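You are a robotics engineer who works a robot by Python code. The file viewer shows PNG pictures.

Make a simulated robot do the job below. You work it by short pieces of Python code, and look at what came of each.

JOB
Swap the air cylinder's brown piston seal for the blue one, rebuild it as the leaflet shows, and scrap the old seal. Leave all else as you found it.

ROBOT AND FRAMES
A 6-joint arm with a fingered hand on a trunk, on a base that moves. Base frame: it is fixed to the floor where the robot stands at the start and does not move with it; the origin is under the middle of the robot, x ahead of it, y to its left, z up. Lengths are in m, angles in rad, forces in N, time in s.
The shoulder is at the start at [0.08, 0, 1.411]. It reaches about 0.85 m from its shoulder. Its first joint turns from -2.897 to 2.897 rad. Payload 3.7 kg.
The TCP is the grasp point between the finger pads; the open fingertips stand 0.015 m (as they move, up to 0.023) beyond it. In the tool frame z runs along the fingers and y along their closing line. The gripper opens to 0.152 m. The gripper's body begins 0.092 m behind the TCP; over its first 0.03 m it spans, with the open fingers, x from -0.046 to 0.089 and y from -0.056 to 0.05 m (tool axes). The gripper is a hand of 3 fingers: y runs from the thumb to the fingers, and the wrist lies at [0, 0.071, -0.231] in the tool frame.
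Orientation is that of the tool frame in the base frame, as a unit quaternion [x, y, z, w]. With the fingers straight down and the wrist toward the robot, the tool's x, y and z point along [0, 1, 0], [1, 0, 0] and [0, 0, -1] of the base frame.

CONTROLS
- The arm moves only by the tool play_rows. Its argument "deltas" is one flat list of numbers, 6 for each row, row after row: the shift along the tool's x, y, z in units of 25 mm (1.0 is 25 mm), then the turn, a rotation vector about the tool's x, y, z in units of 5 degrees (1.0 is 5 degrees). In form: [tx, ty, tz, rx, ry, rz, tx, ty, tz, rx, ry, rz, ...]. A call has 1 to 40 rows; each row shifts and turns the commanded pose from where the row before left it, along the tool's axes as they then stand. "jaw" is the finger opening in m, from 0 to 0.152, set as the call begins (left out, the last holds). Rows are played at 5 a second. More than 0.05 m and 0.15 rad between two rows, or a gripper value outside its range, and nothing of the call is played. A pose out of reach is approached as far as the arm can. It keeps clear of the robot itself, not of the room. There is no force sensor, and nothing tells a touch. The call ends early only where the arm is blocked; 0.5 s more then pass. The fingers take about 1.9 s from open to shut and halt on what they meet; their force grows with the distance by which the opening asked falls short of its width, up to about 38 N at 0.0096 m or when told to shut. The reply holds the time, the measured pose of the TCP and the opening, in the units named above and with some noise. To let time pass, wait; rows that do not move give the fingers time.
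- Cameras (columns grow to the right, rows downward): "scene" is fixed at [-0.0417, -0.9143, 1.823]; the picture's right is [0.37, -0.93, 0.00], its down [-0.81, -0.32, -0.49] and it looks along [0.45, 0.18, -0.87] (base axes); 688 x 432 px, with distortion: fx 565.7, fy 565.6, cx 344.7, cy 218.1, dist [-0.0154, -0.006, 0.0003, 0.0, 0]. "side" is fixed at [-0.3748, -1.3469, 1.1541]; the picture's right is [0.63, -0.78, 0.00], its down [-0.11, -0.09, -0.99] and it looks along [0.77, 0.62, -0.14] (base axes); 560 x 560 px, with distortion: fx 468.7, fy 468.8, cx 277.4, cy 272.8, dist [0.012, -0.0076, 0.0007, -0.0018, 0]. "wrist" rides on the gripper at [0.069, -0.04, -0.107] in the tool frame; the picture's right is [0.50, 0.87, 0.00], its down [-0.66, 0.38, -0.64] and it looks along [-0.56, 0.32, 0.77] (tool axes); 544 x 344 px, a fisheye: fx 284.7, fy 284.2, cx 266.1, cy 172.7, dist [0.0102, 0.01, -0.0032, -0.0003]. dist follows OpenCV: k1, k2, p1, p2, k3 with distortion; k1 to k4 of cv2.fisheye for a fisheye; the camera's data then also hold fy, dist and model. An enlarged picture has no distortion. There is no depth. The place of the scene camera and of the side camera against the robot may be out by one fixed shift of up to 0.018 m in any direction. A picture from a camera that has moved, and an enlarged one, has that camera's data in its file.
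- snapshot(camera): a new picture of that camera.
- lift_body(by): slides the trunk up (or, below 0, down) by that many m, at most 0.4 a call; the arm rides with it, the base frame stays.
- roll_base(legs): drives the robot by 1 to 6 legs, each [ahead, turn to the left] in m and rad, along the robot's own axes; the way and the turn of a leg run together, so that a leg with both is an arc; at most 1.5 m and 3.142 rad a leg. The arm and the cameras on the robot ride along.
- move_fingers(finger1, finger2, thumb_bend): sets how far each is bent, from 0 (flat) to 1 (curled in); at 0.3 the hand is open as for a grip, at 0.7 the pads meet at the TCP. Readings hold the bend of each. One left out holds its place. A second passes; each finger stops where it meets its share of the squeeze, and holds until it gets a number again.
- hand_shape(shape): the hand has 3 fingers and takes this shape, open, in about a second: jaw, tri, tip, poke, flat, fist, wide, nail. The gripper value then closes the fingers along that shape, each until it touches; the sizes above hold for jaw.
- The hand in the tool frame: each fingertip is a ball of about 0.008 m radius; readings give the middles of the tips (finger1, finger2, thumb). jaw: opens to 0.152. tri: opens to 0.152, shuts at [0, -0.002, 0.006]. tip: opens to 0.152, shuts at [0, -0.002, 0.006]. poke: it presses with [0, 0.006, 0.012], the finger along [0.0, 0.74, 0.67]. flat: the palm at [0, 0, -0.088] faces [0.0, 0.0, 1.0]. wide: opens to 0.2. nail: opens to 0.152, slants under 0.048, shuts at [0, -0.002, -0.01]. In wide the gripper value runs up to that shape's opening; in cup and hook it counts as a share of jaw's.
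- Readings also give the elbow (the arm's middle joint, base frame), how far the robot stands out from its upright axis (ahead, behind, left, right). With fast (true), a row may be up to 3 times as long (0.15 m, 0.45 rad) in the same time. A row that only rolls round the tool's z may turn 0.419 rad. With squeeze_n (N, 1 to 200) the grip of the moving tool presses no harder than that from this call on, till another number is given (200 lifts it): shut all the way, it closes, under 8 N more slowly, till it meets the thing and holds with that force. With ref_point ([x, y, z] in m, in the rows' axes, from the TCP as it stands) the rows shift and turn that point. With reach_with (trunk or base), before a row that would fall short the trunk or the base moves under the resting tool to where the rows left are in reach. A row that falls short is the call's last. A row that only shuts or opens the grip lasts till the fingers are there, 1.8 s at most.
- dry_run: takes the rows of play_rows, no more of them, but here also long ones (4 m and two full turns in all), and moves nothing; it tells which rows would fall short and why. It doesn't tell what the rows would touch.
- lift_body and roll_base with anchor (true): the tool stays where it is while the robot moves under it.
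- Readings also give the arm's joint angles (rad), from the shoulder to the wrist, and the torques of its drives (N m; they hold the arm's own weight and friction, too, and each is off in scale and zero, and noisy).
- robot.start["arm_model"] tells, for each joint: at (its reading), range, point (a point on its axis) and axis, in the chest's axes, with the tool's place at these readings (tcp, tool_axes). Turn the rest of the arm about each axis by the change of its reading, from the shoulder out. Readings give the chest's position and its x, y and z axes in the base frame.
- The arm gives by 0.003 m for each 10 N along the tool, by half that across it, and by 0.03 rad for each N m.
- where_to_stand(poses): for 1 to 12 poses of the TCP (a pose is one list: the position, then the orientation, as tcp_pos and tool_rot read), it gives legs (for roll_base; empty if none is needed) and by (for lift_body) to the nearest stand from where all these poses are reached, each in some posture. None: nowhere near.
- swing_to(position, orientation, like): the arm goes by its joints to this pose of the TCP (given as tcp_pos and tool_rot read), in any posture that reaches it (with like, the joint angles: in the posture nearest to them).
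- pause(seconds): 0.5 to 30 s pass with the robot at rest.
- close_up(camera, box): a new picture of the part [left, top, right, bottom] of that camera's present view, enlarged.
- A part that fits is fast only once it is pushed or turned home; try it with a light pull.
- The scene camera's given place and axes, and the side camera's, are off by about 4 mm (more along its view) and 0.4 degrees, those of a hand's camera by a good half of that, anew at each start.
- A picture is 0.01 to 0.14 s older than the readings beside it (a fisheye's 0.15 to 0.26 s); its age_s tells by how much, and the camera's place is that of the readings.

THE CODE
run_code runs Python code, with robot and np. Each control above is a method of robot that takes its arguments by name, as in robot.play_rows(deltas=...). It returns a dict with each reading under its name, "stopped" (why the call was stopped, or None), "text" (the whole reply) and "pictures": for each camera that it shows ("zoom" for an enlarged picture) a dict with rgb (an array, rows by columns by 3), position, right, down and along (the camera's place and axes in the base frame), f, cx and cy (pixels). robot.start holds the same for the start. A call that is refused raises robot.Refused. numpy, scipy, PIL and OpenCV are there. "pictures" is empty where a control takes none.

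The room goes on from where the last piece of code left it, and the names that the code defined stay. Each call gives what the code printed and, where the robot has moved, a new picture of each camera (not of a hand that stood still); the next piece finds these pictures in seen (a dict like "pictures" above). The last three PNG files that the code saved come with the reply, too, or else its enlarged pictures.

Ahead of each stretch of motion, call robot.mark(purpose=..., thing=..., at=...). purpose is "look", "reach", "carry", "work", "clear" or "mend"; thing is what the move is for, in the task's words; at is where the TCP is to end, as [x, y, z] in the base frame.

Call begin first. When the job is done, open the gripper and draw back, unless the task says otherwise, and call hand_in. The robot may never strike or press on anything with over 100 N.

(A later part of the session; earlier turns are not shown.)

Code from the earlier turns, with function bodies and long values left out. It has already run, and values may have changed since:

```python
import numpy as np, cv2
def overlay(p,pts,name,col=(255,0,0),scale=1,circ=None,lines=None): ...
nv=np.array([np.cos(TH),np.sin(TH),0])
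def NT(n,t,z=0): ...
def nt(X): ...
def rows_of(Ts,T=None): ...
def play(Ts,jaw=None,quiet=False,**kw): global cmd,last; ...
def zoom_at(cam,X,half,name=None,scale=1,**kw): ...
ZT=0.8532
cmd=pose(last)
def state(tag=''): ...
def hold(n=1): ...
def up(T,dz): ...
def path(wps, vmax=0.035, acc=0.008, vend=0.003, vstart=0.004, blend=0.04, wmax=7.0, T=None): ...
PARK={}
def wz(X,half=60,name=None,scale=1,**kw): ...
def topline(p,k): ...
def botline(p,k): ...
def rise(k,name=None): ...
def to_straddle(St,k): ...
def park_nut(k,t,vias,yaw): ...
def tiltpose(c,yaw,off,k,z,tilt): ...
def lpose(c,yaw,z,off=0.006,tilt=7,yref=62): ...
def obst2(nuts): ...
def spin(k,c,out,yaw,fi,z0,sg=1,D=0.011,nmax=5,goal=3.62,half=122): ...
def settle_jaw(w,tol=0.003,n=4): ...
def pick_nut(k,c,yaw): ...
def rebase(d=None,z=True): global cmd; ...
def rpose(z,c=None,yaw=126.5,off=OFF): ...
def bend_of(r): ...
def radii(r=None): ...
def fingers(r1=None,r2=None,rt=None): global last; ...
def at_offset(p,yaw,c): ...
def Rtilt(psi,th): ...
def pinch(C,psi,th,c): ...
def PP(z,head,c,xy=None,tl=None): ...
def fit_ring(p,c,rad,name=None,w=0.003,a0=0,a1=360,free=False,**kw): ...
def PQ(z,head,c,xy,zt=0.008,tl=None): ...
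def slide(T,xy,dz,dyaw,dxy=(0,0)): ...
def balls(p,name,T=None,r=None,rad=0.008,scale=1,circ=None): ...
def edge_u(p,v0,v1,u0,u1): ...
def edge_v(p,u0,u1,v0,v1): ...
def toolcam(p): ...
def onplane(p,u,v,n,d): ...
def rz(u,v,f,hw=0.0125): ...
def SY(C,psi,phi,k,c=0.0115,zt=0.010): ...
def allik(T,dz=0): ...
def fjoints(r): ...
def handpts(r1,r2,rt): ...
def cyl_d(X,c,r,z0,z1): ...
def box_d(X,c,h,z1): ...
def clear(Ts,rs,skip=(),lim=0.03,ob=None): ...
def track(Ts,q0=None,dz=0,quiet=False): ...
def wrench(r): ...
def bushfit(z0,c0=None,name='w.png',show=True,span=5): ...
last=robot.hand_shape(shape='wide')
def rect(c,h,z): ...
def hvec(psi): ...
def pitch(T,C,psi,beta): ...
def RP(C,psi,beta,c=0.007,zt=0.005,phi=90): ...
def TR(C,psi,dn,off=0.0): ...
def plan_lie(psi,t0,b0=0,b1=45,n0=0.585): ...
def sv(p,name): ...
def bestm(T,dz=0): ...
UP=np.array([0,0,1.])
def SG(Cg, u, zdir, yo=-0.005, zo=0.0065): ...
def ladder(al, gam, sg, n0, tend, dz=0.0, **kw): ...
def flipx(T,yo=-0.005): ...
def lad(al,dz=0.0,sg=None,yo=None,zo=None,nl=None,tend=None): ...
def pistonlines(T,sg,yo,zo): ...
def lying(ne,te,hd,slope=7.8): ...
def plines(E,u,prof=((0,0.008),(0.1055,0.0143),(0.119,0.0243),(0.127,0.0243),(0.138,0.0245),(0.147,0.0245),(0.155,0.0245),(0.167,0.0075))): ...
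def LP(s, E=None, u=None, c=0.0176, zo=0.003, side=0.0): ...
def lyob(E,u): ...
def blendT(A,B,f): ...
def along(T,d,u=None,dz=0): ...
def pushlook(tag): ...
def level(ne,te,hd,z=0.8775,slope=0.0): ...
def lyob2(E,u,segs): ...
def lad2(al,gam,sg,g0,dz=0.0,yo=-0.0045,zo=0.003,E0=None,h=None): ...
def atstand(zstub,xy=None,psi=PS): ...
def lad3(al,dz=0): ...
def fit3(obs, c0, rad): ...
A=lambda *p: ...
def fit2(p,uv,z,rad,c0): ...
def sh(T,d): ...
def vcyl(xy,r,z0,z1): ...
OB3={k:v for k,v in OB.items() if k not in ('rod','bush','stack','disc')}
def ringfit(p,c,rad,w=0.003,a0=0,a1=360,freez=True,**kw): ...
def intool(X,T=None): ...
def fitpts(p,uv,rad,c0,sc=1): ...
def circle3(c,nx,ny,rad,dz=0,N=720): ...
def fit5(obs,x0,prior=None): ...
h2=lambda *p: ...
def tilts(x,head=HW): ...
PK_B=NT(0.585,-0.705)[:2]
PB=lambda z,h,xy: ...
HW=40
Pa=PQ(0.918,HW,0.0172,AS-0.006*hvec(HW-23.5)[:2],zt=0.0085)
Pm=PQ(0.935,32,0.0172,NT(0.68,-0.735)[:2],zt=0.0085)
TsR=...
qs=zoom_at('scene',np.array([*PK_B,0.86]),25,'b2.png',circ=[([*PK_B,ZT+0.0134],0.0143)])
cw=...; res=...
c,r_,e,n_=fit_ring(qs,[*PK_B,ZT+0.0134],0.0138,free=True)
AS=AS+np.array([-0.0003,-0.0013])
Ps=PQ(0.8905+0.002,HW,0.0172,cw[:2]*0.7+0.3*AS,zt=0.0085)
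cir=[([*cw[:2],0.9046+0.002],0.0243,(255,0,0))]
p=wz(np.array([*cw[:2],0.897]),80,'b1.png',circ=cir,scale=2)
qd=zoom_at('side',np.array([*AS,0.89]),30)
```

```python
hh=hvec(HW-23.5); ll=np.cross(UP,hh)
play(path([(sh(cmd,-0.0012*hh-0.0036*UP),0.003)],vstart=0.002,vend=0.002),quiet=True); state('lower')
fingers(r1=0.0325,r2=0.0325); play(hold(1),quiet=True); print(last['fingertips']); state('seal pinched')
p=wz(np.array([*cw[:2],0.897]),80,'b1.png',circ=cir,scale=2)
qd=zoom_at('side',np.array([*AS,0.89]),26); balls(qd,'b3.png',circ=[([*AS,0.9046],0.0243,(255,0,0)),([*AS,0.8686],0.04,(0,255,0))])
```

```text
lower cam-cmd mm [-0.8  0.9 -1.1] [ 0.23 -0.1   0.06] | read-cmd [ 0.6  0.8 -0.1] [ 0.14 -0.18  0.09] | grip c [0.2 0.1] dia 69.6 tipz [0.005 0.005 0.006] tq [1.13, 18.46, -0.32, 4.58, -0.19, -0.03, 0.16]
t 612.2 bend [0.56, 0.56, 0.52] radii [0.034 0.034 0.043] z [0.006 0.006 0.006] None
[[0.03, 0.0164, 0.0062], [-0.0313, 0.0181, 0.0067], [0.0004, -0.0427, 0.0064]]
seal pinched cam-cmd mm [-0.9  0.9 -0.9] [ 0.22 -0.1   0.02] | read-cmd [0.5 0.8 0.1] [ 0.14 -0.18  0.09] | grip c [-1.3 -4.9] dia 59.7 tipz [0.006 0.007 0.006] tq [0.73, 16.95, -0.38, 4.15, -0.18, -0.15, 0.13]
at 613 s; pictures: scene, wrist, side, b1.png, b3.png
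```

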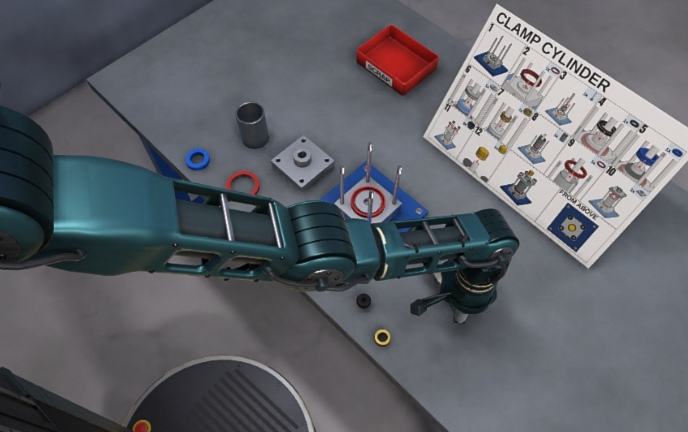

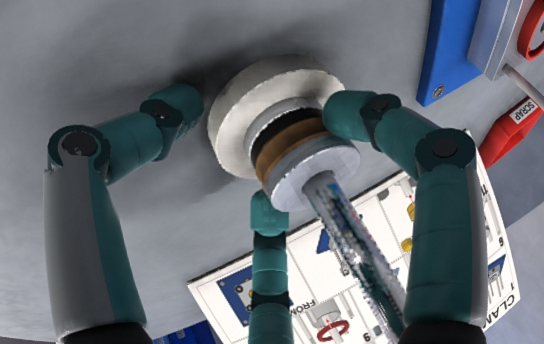

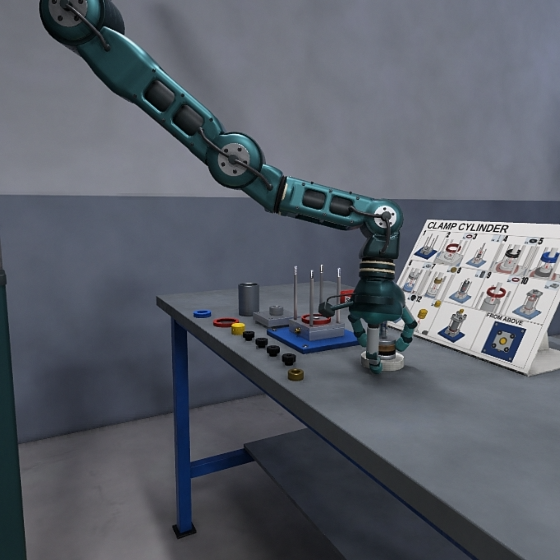

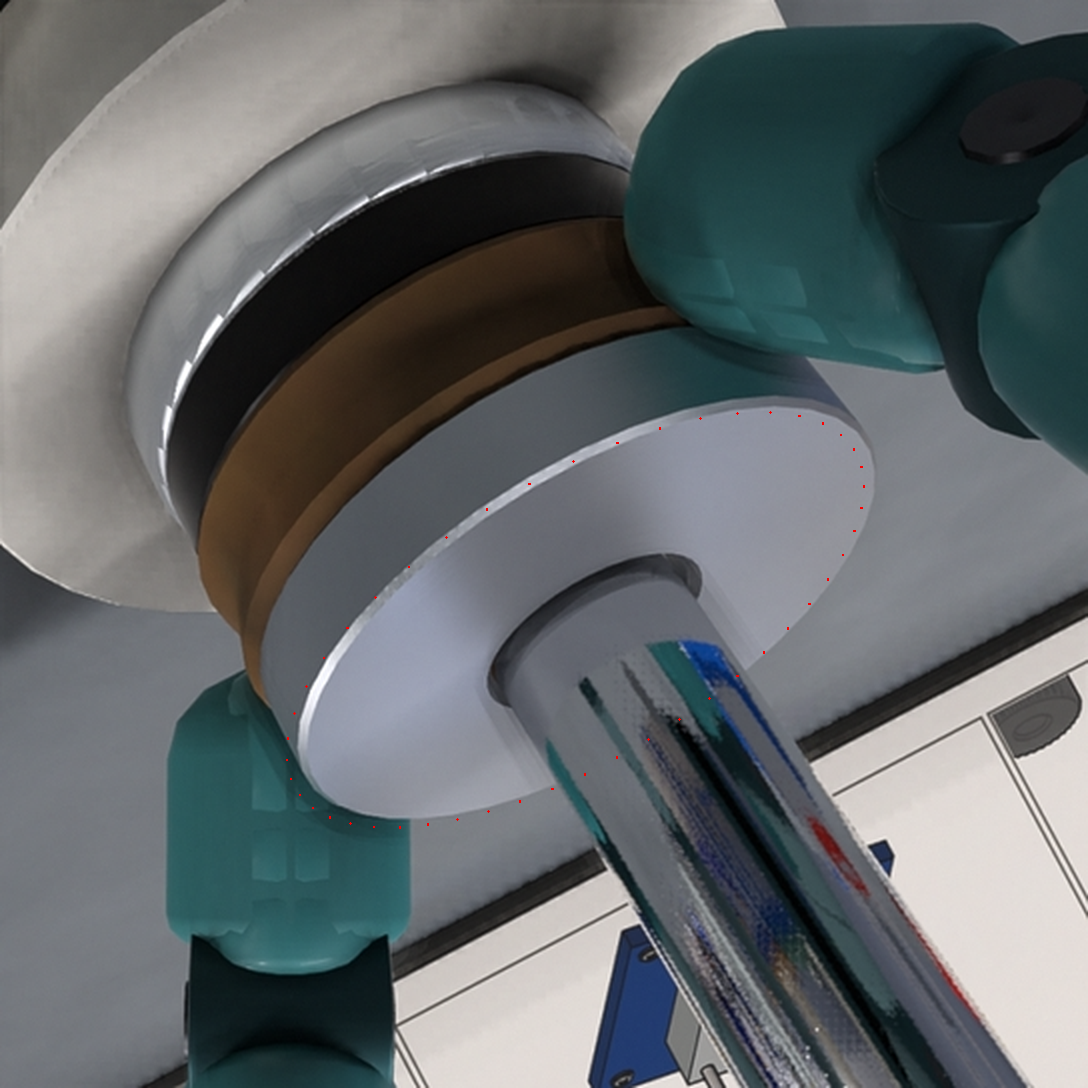

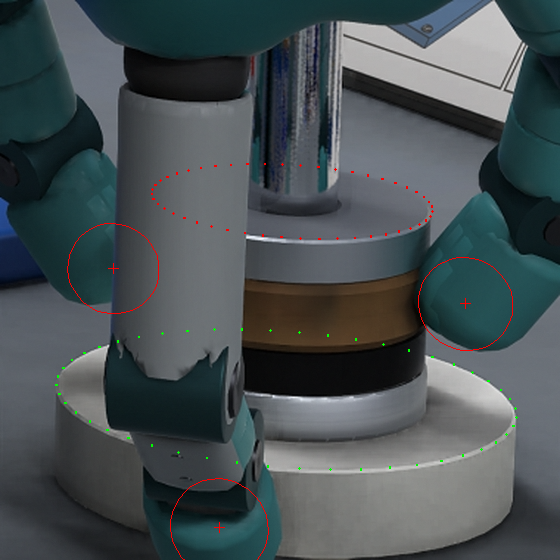

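```python
fingers(r1=0.031,r2=0.031); print(last['fingertips'])
S0_=cmd.copy(); ASc=(cmd@np.array([-0.0006,0.0172,0.007,1]))[:2]
PK_S=NT(0.587,-0.785)[:2]
robot.mark(purpose='carry',thing='brown seal and washer, off the rod to the table',at=list(PQ(0.859,22,0.0172,PK_S,zt=0.007)[:3,3]))
play(path([(slide(S0_,ASc,0.026,0),0.006)],vstart=0.002,acc=0.003,vend=0.005)); state('seal up 26'); print(last['fingertips'])
p=wz((cmd@np.array([0,0.019,0.003,1]))[:3],80,'b1.png',scale=2)
qd=zoom_at('side',np.array([*AS,0.905]),30,'b3.png',circ=[([*AS,0.8686],0.0245,(255,0,0)),([*AS,0.8686],0.04,(0,255,0))])
```

```text
t 613.8 bend [0.56, 0.56, 0.52] radii [0.034 0.035 0.043] z [0.006 0.006 0.006] None
[[0.0299, 0.0165, 0.0065], [-0.0301, 0.0171, 0.0056], [0.0004, -0.0427, 0.0064]]
t 615.2 tcp [ 0.399 -0.966  0.914] yaw 16.44 err mm [-0.6  3.  -0.3] deg [ 0.14 -0.    0.  ] w 0.0516 bend [0.56, 0.56, 0.52] chest z 1.4549 stop None
seal up 26 cam-cmd mm [-1.5  2.9 -0.6] [0.1  0.06 0.04] | read-cmd [-0.6  3.  -0.3] [ 0.14 -0.    0.  ] | grip c [-0.3 -5.4] dia 58.6 tipz [0.006 0.006 0.006] tq [1.03, 17.78, -0.71, 4.52, -0.1, -0.08, 0.03]
[[0.0299, 0.0165, 0.0065], [-0.0301, 0.0171, 0.0056], [0.0004, -0.0427, 0.0064]]
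at 615 s; pictures: scene, wrist, side, b1.png, b3.png
```

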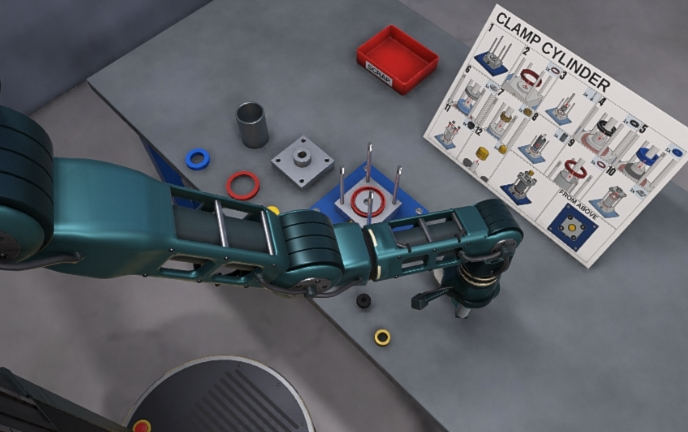

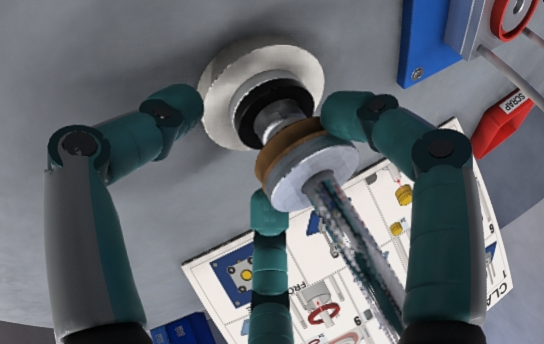

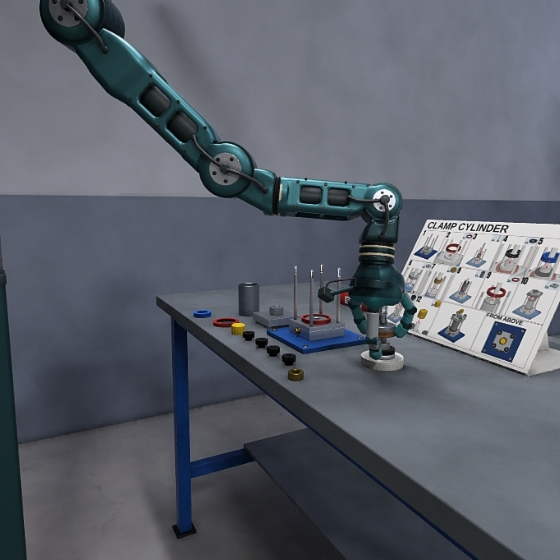

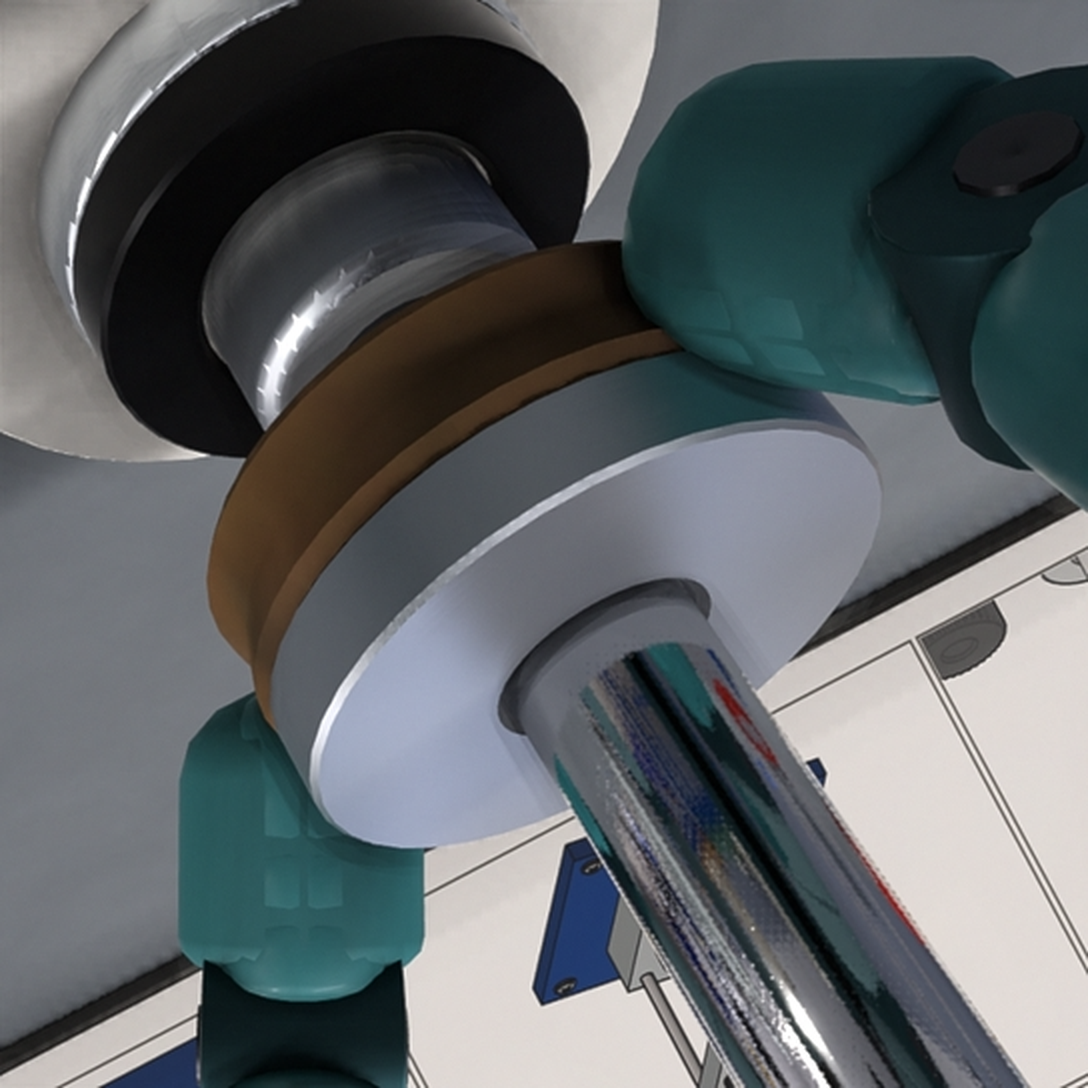

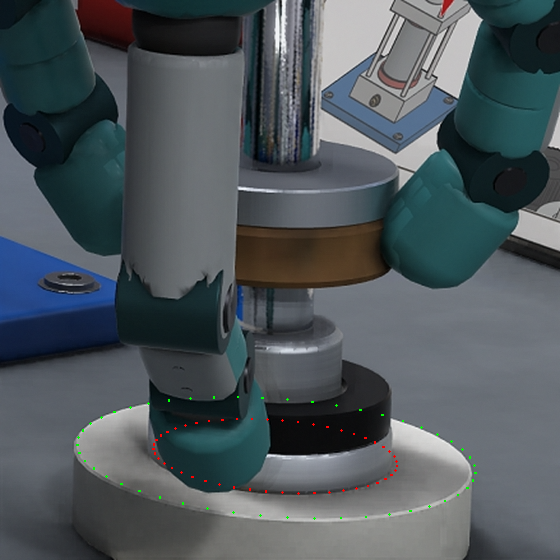

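```python
PSe=lambda z,h,xy: PQ(z,h,0.0172,xy,zt=0.0065)
ASr=ASc+np.array([0.0,-0.0005])
Ts=path([(slide(S0_,ASc,0.06,4),0.011),(slide(S0_,ASc,0.11,17),0.011),(slide(S0_,ASc,0.153,29),0.011),PSe(1.036,67,NT(0.705,-0.745)[:2]),PSe(0.94,44,NT(0.615,-0.78)[:2]),PSe(0.888,24,PK_S),(PSe(0.866,22,PK_S),0.007)],vmax=0.028,wmax=5,vstart=0.004,acc=0.004,vend=0.003,blend=[0.02,0.02,0.006,0.04,0.03,0.012]); print(len(Ts)); m=track(Ts)
OB3['washer']=vcyl(AS,0.014,0.885,0.8965); OB3['seal']=vcyl(AS,0.014,0.885,0.8965); OB3['pbush']=vcyl(PARK['bushc'],0.0143,ZT,ZT+0.0134)
clear(Ts,(0.034,0.034,0.043),lim=0.03,ob=OB3)
for T in Ts[11:20]:
    b=(T@np.array([0,0.0172,0.0065,1]))[:3]; print('%.1f/%.4f'%(1000*np.linalg.norm(b[:2]-ASc),b[2]-0.0056),end=' ')
assert m>0.04
play(Ts); print(last['fingertips']); state('seal over table')
p=wz((cmd@np.array([0,0.019,0.003,1]))[:3],80,'b1.png',scale=2)
qd=zoom_at('side',np.array([*PK_S,0.865]),30,'b3.png',circ=[([*PK_S,ZT],0.0245,(0,255,0))])
```

```text
35
rows 35 min margin 0.12 @20 max jump 0.07 min |q6| 1.58 end q [ 0.981  0.273  0.     1.301 -0.218 -1.636 -1.299]
table 4.5@31(ft.2)  rod 13.0@13(f2.2)  bush 19.3@0(f1.2)  washer 22.9@0(f1.2)  seal 22.9@0(f1.2)  disc 26.2@0(ft.2)  pbush 29.0@34(f1.2)  low 29.8@0(ft.2)
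0.6/1.0060 0.6/1.0129 0.6/1.0199 0.6/1.0268 0.6/1.0337 5.0/1.0375 19.0/1.0360 37.0/1.0339 57.4/1.0289 t 622.7 tcp [ 0.206 -0.953  0.863] yaw -1.37 err mm [-1.   0.2 -1.5] deg [ 0.14 -0.17  0.2 ] w 0.0516 bend [0.56, 0.57, 0.52] chest z 1.4549 stop None
[[0.0299, 0.0165, 0.0065], [-0.0294, 0.0167, 0.0058], [0.0004, -0.0427, 0.0064]]
seal over table cam-cmd mm [-1.1  1.4 -2.1] [ 0.01 -0.09  0.08] | read-cmd [-1.   0.2 -1.5] [ 0.14 -0.17  0.2 ] | grip c [ 0.2 -5.6] dia 58.1 tipz [0.006 0.006 0.006] tq [1.21, 11.86, -0.09, 4.72, -0.14, -0.01, 0.16]
at 623 s; pictures: scene, wrist, side, b1.png, b3.png
```

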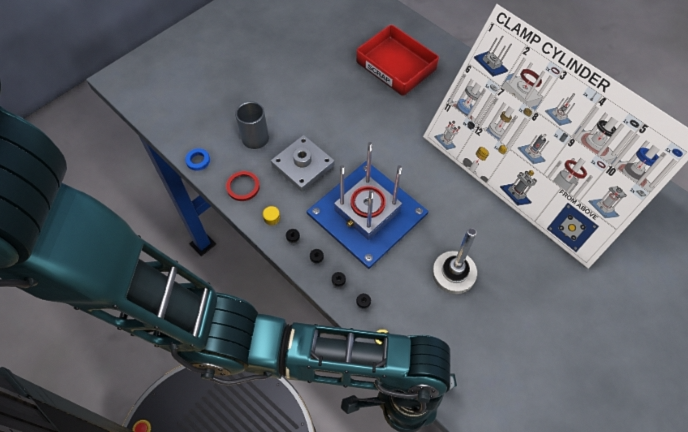

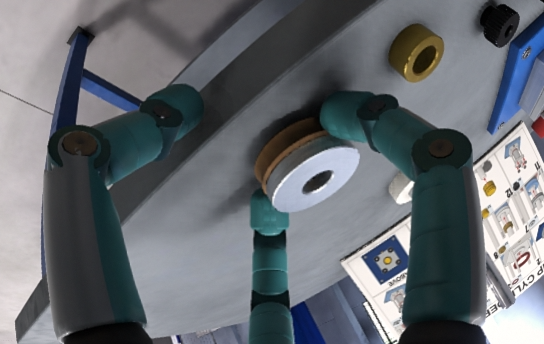

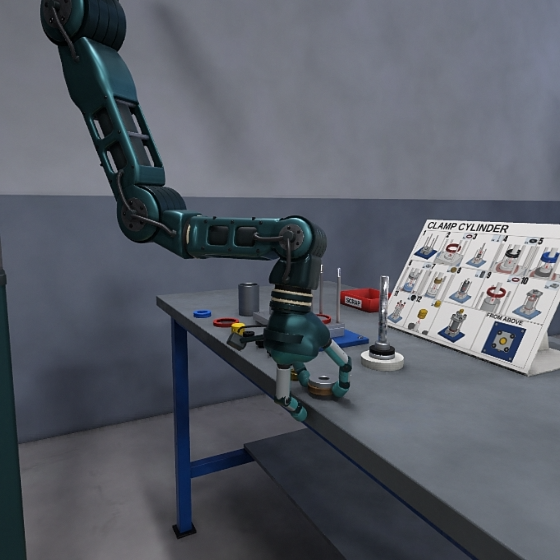

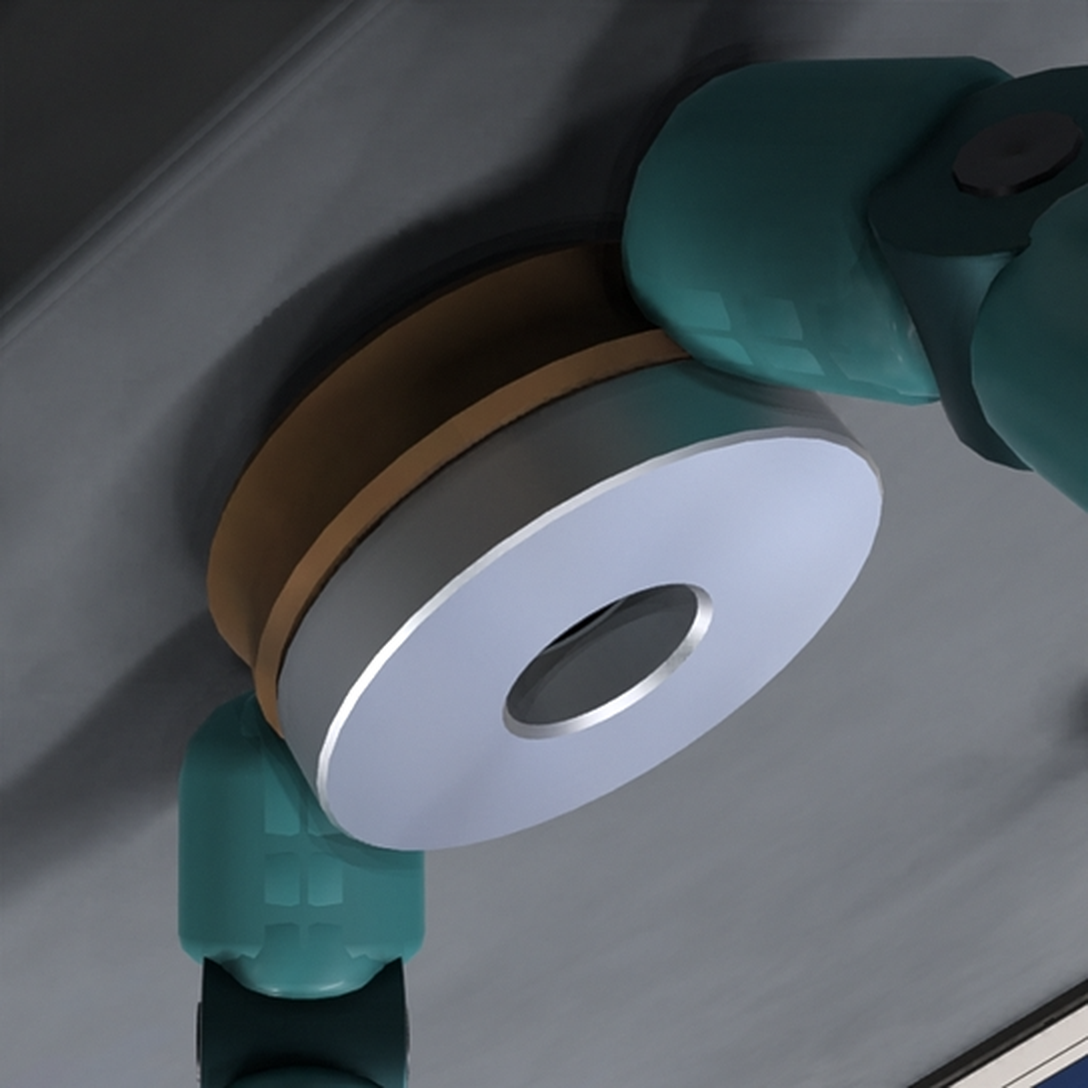

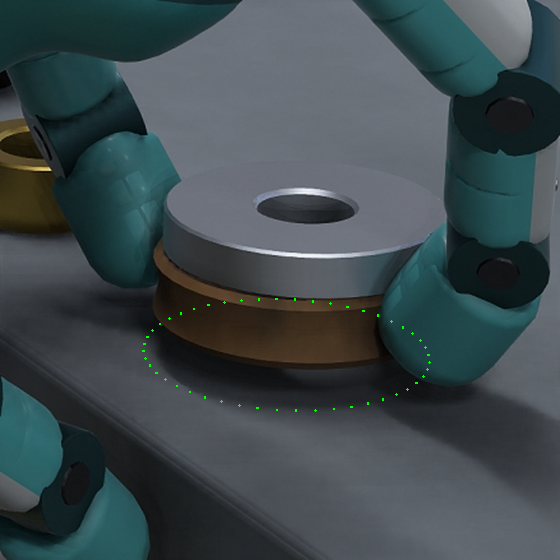

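```python
play(path([(up(cmd,-0.0062),0.003)],vstart=0.002,vend=0.002)); state('seal down'); print(last['fingertips'])
qd=zoom_at('side',np.array([*PK_S,0.865]),30); balls(qd,'b3.png',circ=[([*PK_S,ZT],0.0245,(0,255,0))])
qb=zoom_at('scene',NT(0.591,-0.176,0.86),22); c,r_,e,n_=fit_ring(qb,[0.4718,-0.3975,ZT+0.011],0.024,free=True,w=0.002); print('blue',c,r_,e,np.round(nt(c),4))
overlay(qb,None,'b2.png',circ=[(c,r_)]); zoom_at('side',NT(0.591,-0.176,0.86),14,'b1.png',circ=[([*c[:2],ZT],0.024),([*c[:2],ZT+0.011],0.024)])
```

```text
t 623.8 tcp [ 0.207 -0.954  0.858] yaw -1.33 err mm [-0.3 -0.8  0.4] deg [-0.02 -0.33  0.16] w 0.0532 bend [0.55, 0.56, 0.52] chest z 1.4552 stop None
seal down cam-cmd mm [-0.3  0.6  0.5] [-0.08 -0.27  0.17] | read-cmd [-0.3 -0.8  0.4] [-0.02 -0.33  0.16] | grip c [ 1.3 -4.8] dia 59.9 tipz [0.007 0.007 0.006] tq [0.4, 10.32, 0.03, 3.62, -0.22, 0.07, 0.23]
[[0.0306, 0.0193, 0.0069], [-0.0298, 0.017, 0.0069], [0.0004, -0.0427, 0.0064]]
blue [ 0.472 -0.397  0.864] 0.024781971314799662 7.092344494406475e-05 [ 0.591 -0.175  0.864]
at 624 s; pictures: scene, wrist, side, b3.png, b2.png, b1.png
```

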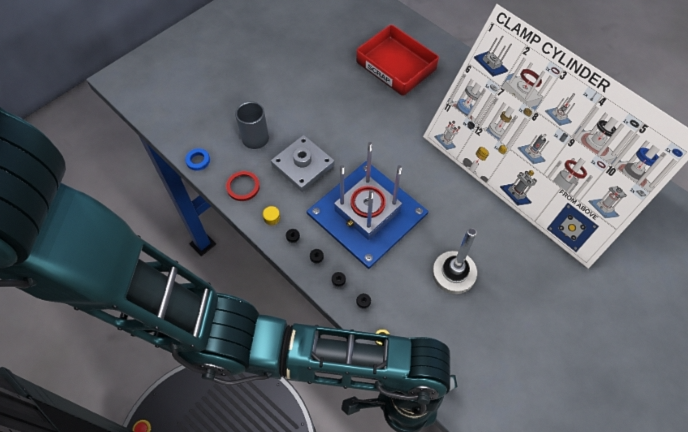

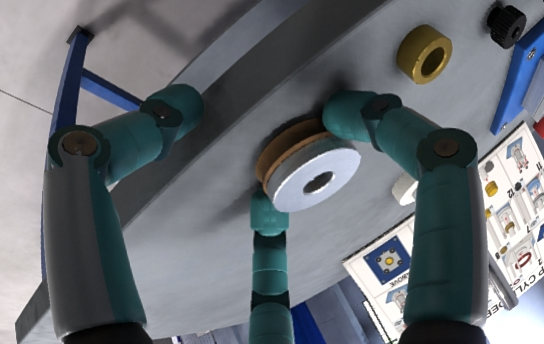

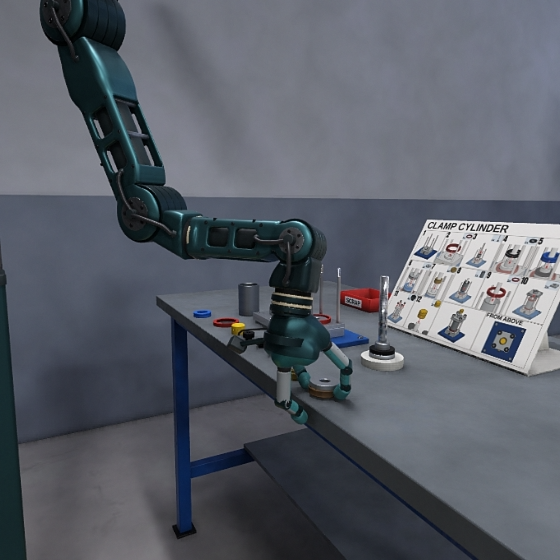

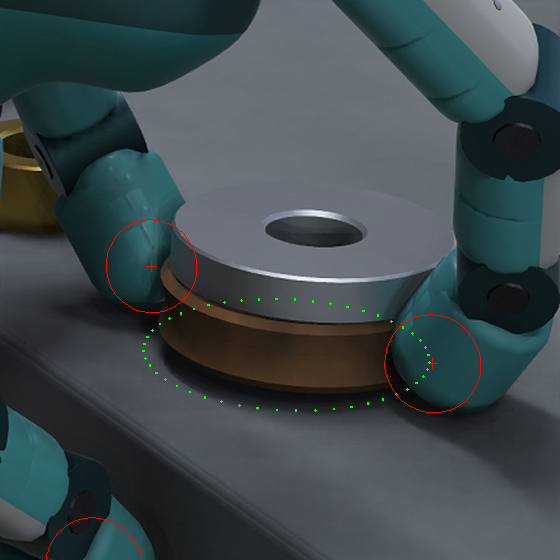

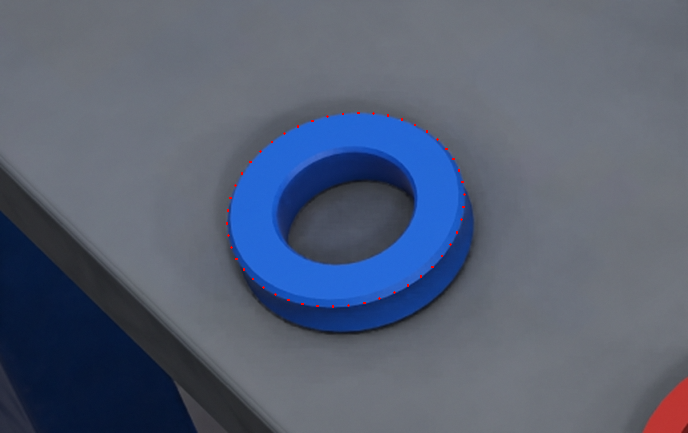

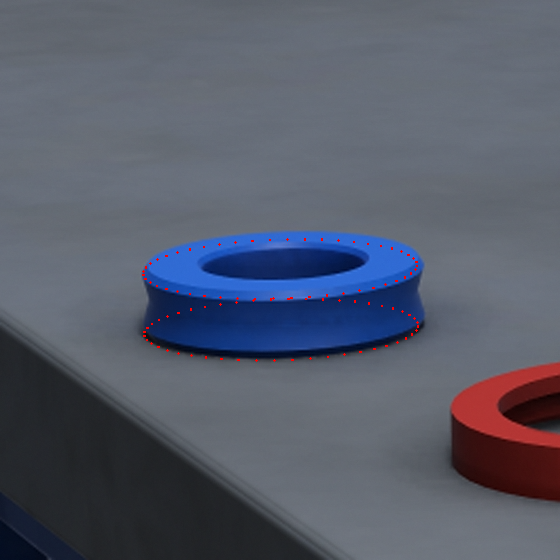

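```python
BL=np.array(c[:2]); PARK['sealc']=PK_S
OB3['pseal']=vcyl(PK_S,0.0255,ZT,ZT+0.019); OB3['blue']=vcyl(BL,0.025,ZT,ZT+0.011)
OB3['tube']=vcyl(PARK['tubec'],0.029,ZT,ZT+0.084); OB3['ring']=vcyl(PARK['ringc'],0.033,ZT,ZT+0.0102); OB3['cap']=vcyl(NT(0.61,-0.387)[:2],0.016,ZT,ZT+0.022); OB3['head']=vcyl(NT(0.735,-0.340)[:2],0.064,ZT,ZT+0.04)
for th in (27,35,45):
    for z in (0.90,0.92):
        print(th,z,' '.join('%5.2f'%bestm(PQ(z,h,0.0172,NT(0.585,t)[:2],zt=0.0065,tl=th))[0] for t,h in ((-0.785,22),(-0.7,15),(-0.6,10),(-0.5,5),(-0.4,0),(-0.3,-5),(-0.176,-8))))
Pb=PSe(0.8612,-6,BL)
def PT(z,h,n,t,th): return PQ(z,h,0.0172,NT(n,t)[:2],zt=0.0065,tl=th)
TsG=path([up(cmd,0.022),PT(0.908,16,0.587,-0.73,33),PT(0.915,6,0.587,-0.52,44),PT(0.91,-3,0.589,-0.29,38),PT(0.892,-6,0.591,-0.18,28),(up(Pb,0.016),0.012)],vmax=0.045,wmax=7,acc=0.008,blend=[0.012,0.05,0.08,0.05,0.012],vend=0.005)
print(len(TsG)); track(TsG); clear(TsG[2:],(0.046,0.046,0.046),lim=0.03,ob=OB3); clear([Pb],(0.046,0.046,0.046),lim=0.03,ob=OB3)
print(robot.dry_run(deltas=rows_of(TsG))['text'])
```

```text
27 0.9  0.24  0.11  0.03 -0.01  0.01  0.08  0.23
27 0.92  0.17  0.04 -0.04 -0.08 -0.07  0.00  0.16
35 0.9  0.32  0.22  0.19  0.19  0.19  0.20  0.32
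35 0.92  0.24  0.15  0.12  0.11  0.11  0.13  0.24
45 0.9  0.41  0.36  0.41  0.47  0.43  0.38  0.44
45 0.92  0.33  0.29  0.33  0.39  0.36  0.30  0.36
20
rows 20 min margin 0.18 @4 max jump 0.29 min |q6| 1.64 end q [-0.871  0.345  0.     1.233  0.198 -1.69   1.062]
table 7.0@17(ft.2)  blue 14.1@17(f2.2)  pseal 15.3@0(f2.2)  pbush 21.5@0(f1.2)
table 3.1@0(f1.2)  blue 7.1@0(f2.2)
every row is in reach
fingertips at the last pose, as now bent (base frame): [[0.486, -0.369, 0.879], [0.458, -0.423, 0.878], [0.426, -0.369, 0.851]]
at 624 s; pictures: scene, wrist, side
```

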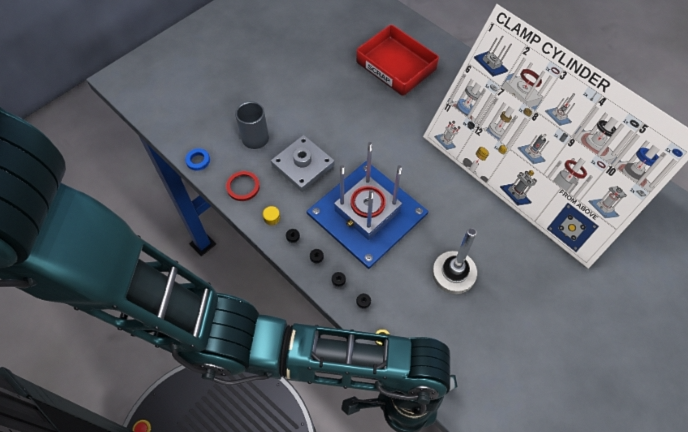

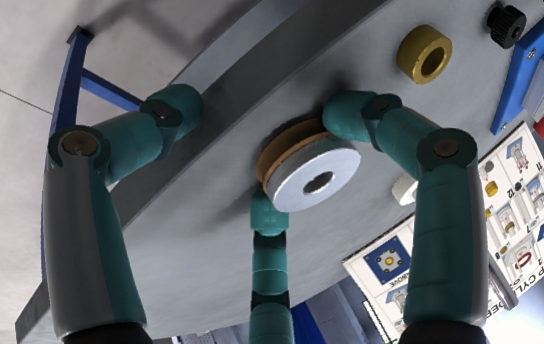

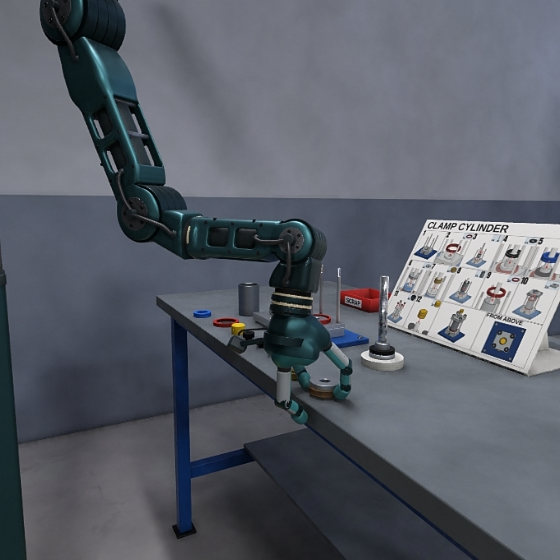

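```python
TsG=path([up(cmd,0.022),PT(0.908,16,0.587,-0.73,33),PT(0.915,6,0.587,-0.52,43),PT(0.91,-3,0.589,-0.29,38),PT(0.892,-6,0.591,-0.18,28),(up(Pb,0.014),0.012)],vmax=0.037,wmax=7,acc=0.008,blend=[0.012,0.05,0.08,0.05,0.012],vend=0.004)
track(TsG)
robot.mark(purpose='reach',thing='blue seal',at=list(Pb[:3,3]))
play(hold(2)+TsG,jaw=0.076); state('above blue'); print(last['fingertips'])
cir=[([*BL,ZT+0.0105],0.025,(255,0,0))]
p=wz(np.array([*BL,0.86]),70,'b1.png',circ=cir,scale=2)
qd=zoom_at('side',np.array([*BL,0.868]),24); balls(qd,'b3.png',circ=cir)
qs=zoom_at('scene',np.array([*PK_S,0.86]),25,'b2.png',circ=[([*PK_S,ZT+0.019],0.024)])
```

```text
rows 22 min margin 0.18 @4 max jump 0.24 min |q6| 1.64 end q [-0.871  0.346  0.     1.224  0.198 -1.682  1.06 ]
t 630.2 tcp [ 0.453 -0.388  0.873] yaw -29.84 err mm [-3.1  0.  -0.3] deg [ 0.25 -0.22 -0.17] w 0.0757 bend [0.5, 0.5, 0.5] chest z 1.4552 stop None
above blue cam-cmd mm [-2.6  0.9 -0.9] [ 0.17 -0.2  -0.14] | read-cmd [-3.1  0.  -0.3] [ 0.25 -0.22 -0.17] | grip c [-0.4  0.5] dia 76.8 tipz [0.007 0.006 0.006] tq [0.51, 12.55, -0.33, 4.42, 0.07, 0.03, 0.17]
[[0.0401, 0.0232, 0.0066], [-0.0412, 0.0226, 0.006], [0.0002, -0.0459, 0.0061]]
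at 630 s; pictures: scene, wrist, side, b1.png, b3.png, b2.png
```

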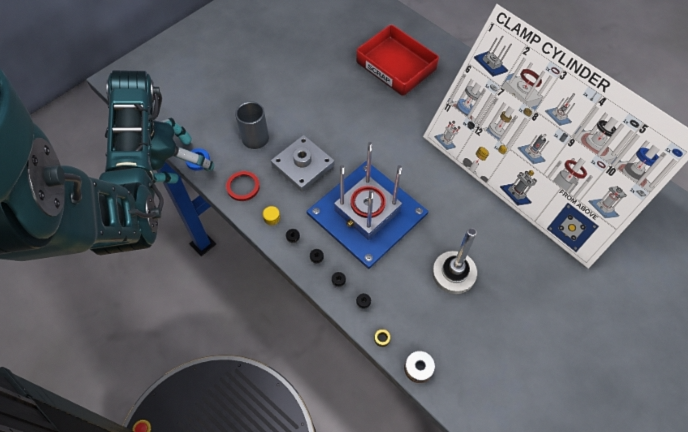

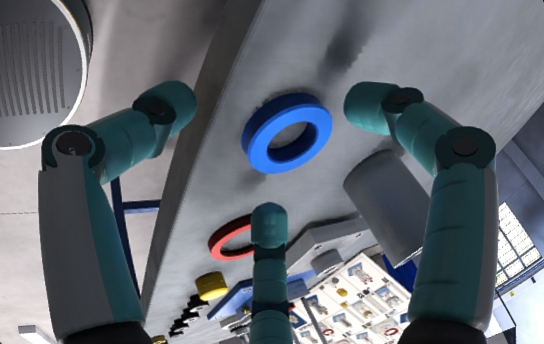

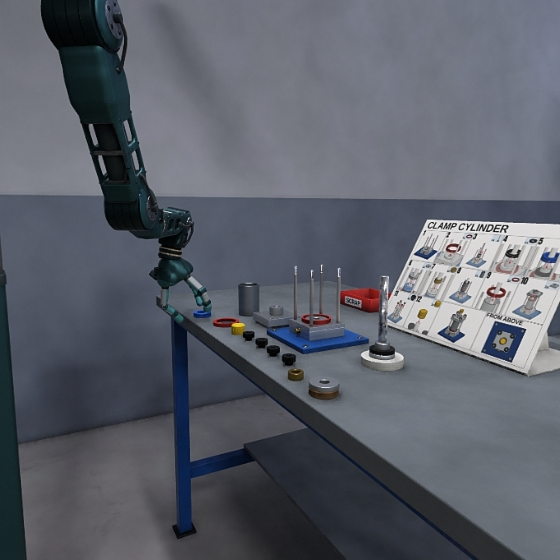

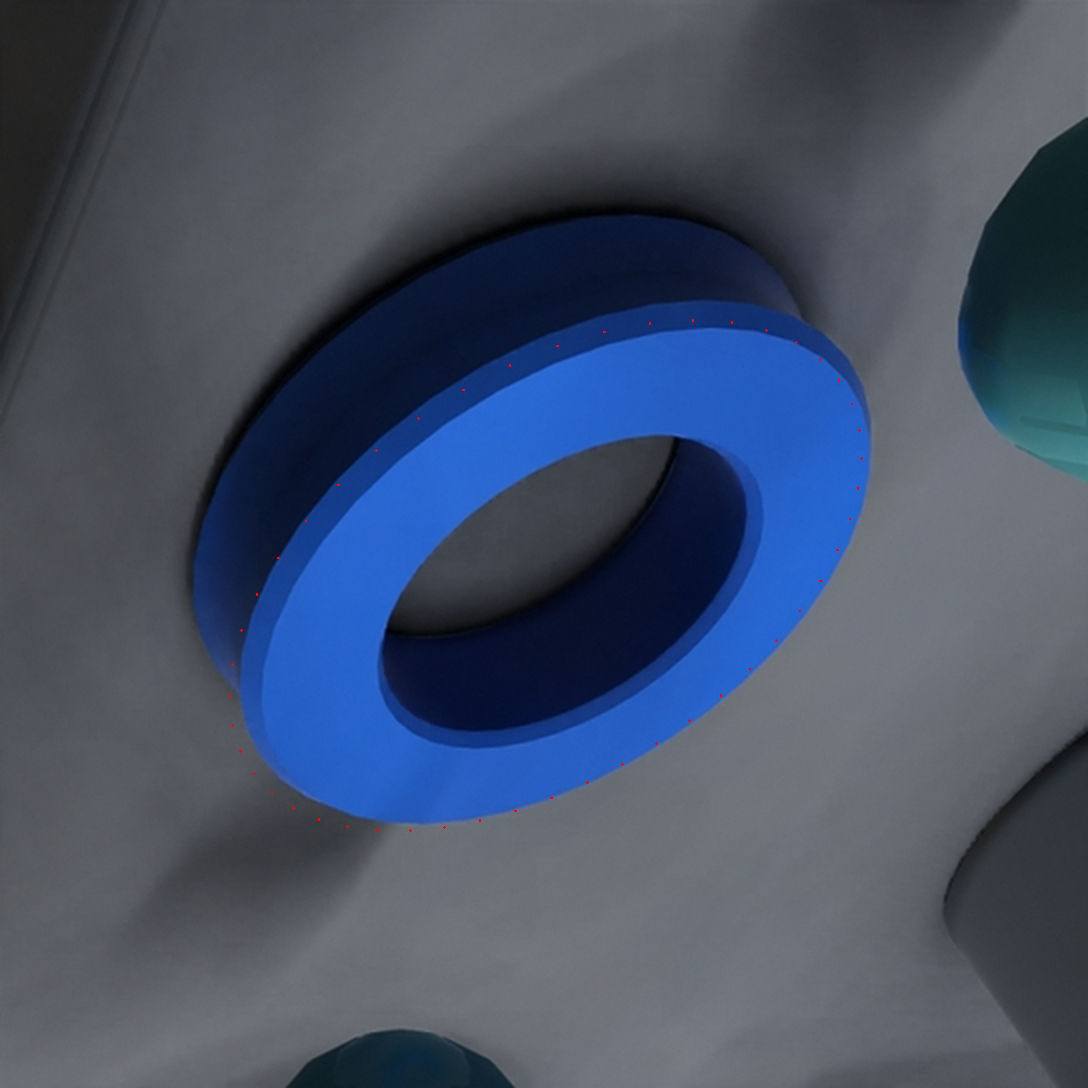

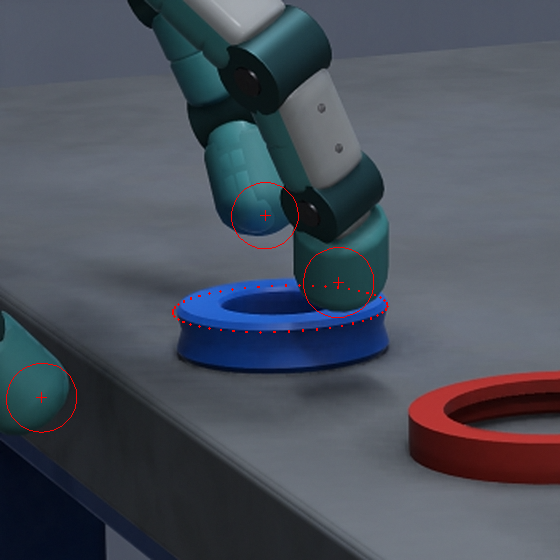

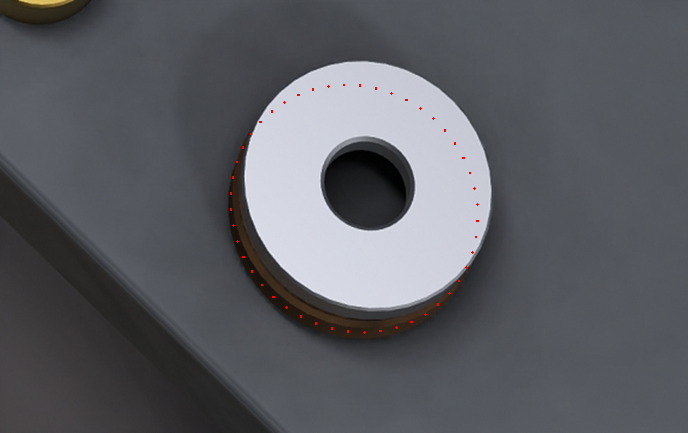

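```python
c,r_,e,n_=fit_ring(qs,[*(PK_S+0.005*nv[:2]),ZT+0.019],0.024,free=True,w=0.002); print('washer',c,r_,e); PARK['washerc']=c[:2].copy()
cb,res=fitpts(p,[(240,690),(262,592),(330,480),(430,392),(560,325),(700,299),(790,315),(850,365),(871,440)],0.0252,[*BL,0.862],2); print(cb,np.round((cb[:2]-BL)*1000,1),res)
cb2,res=fitpts(p,[(262,695),(290,590),(360,485),(480,388),(600,340),(720,327),(810,352),(868,440),(850,540),(760,662),(600,780),(430,823),(310,800)],0.0238,[*BL,0.864],2); print(cb2,np.round((cb2[:2]-BL)*1000,1),res)
```

```text
washer [ 0.231 -0.955  0.872] 0.024035461241885176 3.449971442343394e-05
[ 0.474 -0.397  0.862] [ 1.7 -0.3] [ 0.05 -0.27  0.13  0.17  0.06 -0.12 -0.1  -0.09  0.15]
[ 0.472 -0.394  0.866] [-0.3  2.8] [-0.51 -0.46  0.21  0.59  0.2  -0.15 -0.22 -0.09  0.01 -0.31  0.48 -0.    0.19]
at 630 s; pictures: none, as the robot has not moved
```

```python
Pb=PSe(0.8608,-6,BL+np.array([0.0007,0.0010]))
play(path([(Pb,0.006)],vstart=0.003,acc=0.003,vend=0.002)); state('at blue')
fingers(r1=0.031,r2=0.031); play(hold(1),quiet=True); print(last['fingertips']); state('blue pinched')
p=wz((cmd@np.array([0,0.019,0.003,1]))[:3],80,'b1.png',scale=2)
qd=zoom_at('side',np.array([*BL,0.865]),18); balls(qd,'b3.png')
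```

```text
t 631.3 tcp [ 0.455 -0.385  0.86 ] yaw -29.80 err mm [-2.   2.   1.1] deg [ 0.09 -0.18 -0.21] w 0.0757 bend [0.5, 0.5, 0.5] chest z 1.4552 stop None
at blue cam-cmd mm [-1.2  2.6  0.6] [ 0.18 -0.29 -0.13] | read-cmd [-2.   2.   1.1] [ 0.09 -0.18 -0.21] | grip c [-0.4  0.5] dia 76.8 tipz [0.007 0.006 0.006] tq [1.35, 13.38, -0.22, 4.53, 0.0, -0.04, 0.07]
t 632.6 bend [0.56, 0.56, 0.5] radii [0.034 0.035 0.046] z [0.006 0.007 0.006] None
[[0.0298, 0.0171, 0.0062], [-0.031, 0.0187, 0.0072], [0.0002, -0.0459, 0.0061]]
blue pinched cam-cmd mm [-1.2  2.6  0.7] [ 0.18 -0.31 -0.14] | read-cmd [-1.7  1.8 -0.1] [ 0.15 -0.28 -0.19] | grip c [-1.2 -6.8] dia 62.3 tipz [0.006 0.007 0.006] tq [1.09, 13.24, 0.11, 3.84, 0.05, -0.17, 0.15]
at 633 s; pictures: scene, wrist, side, b1.png, b3.png
```

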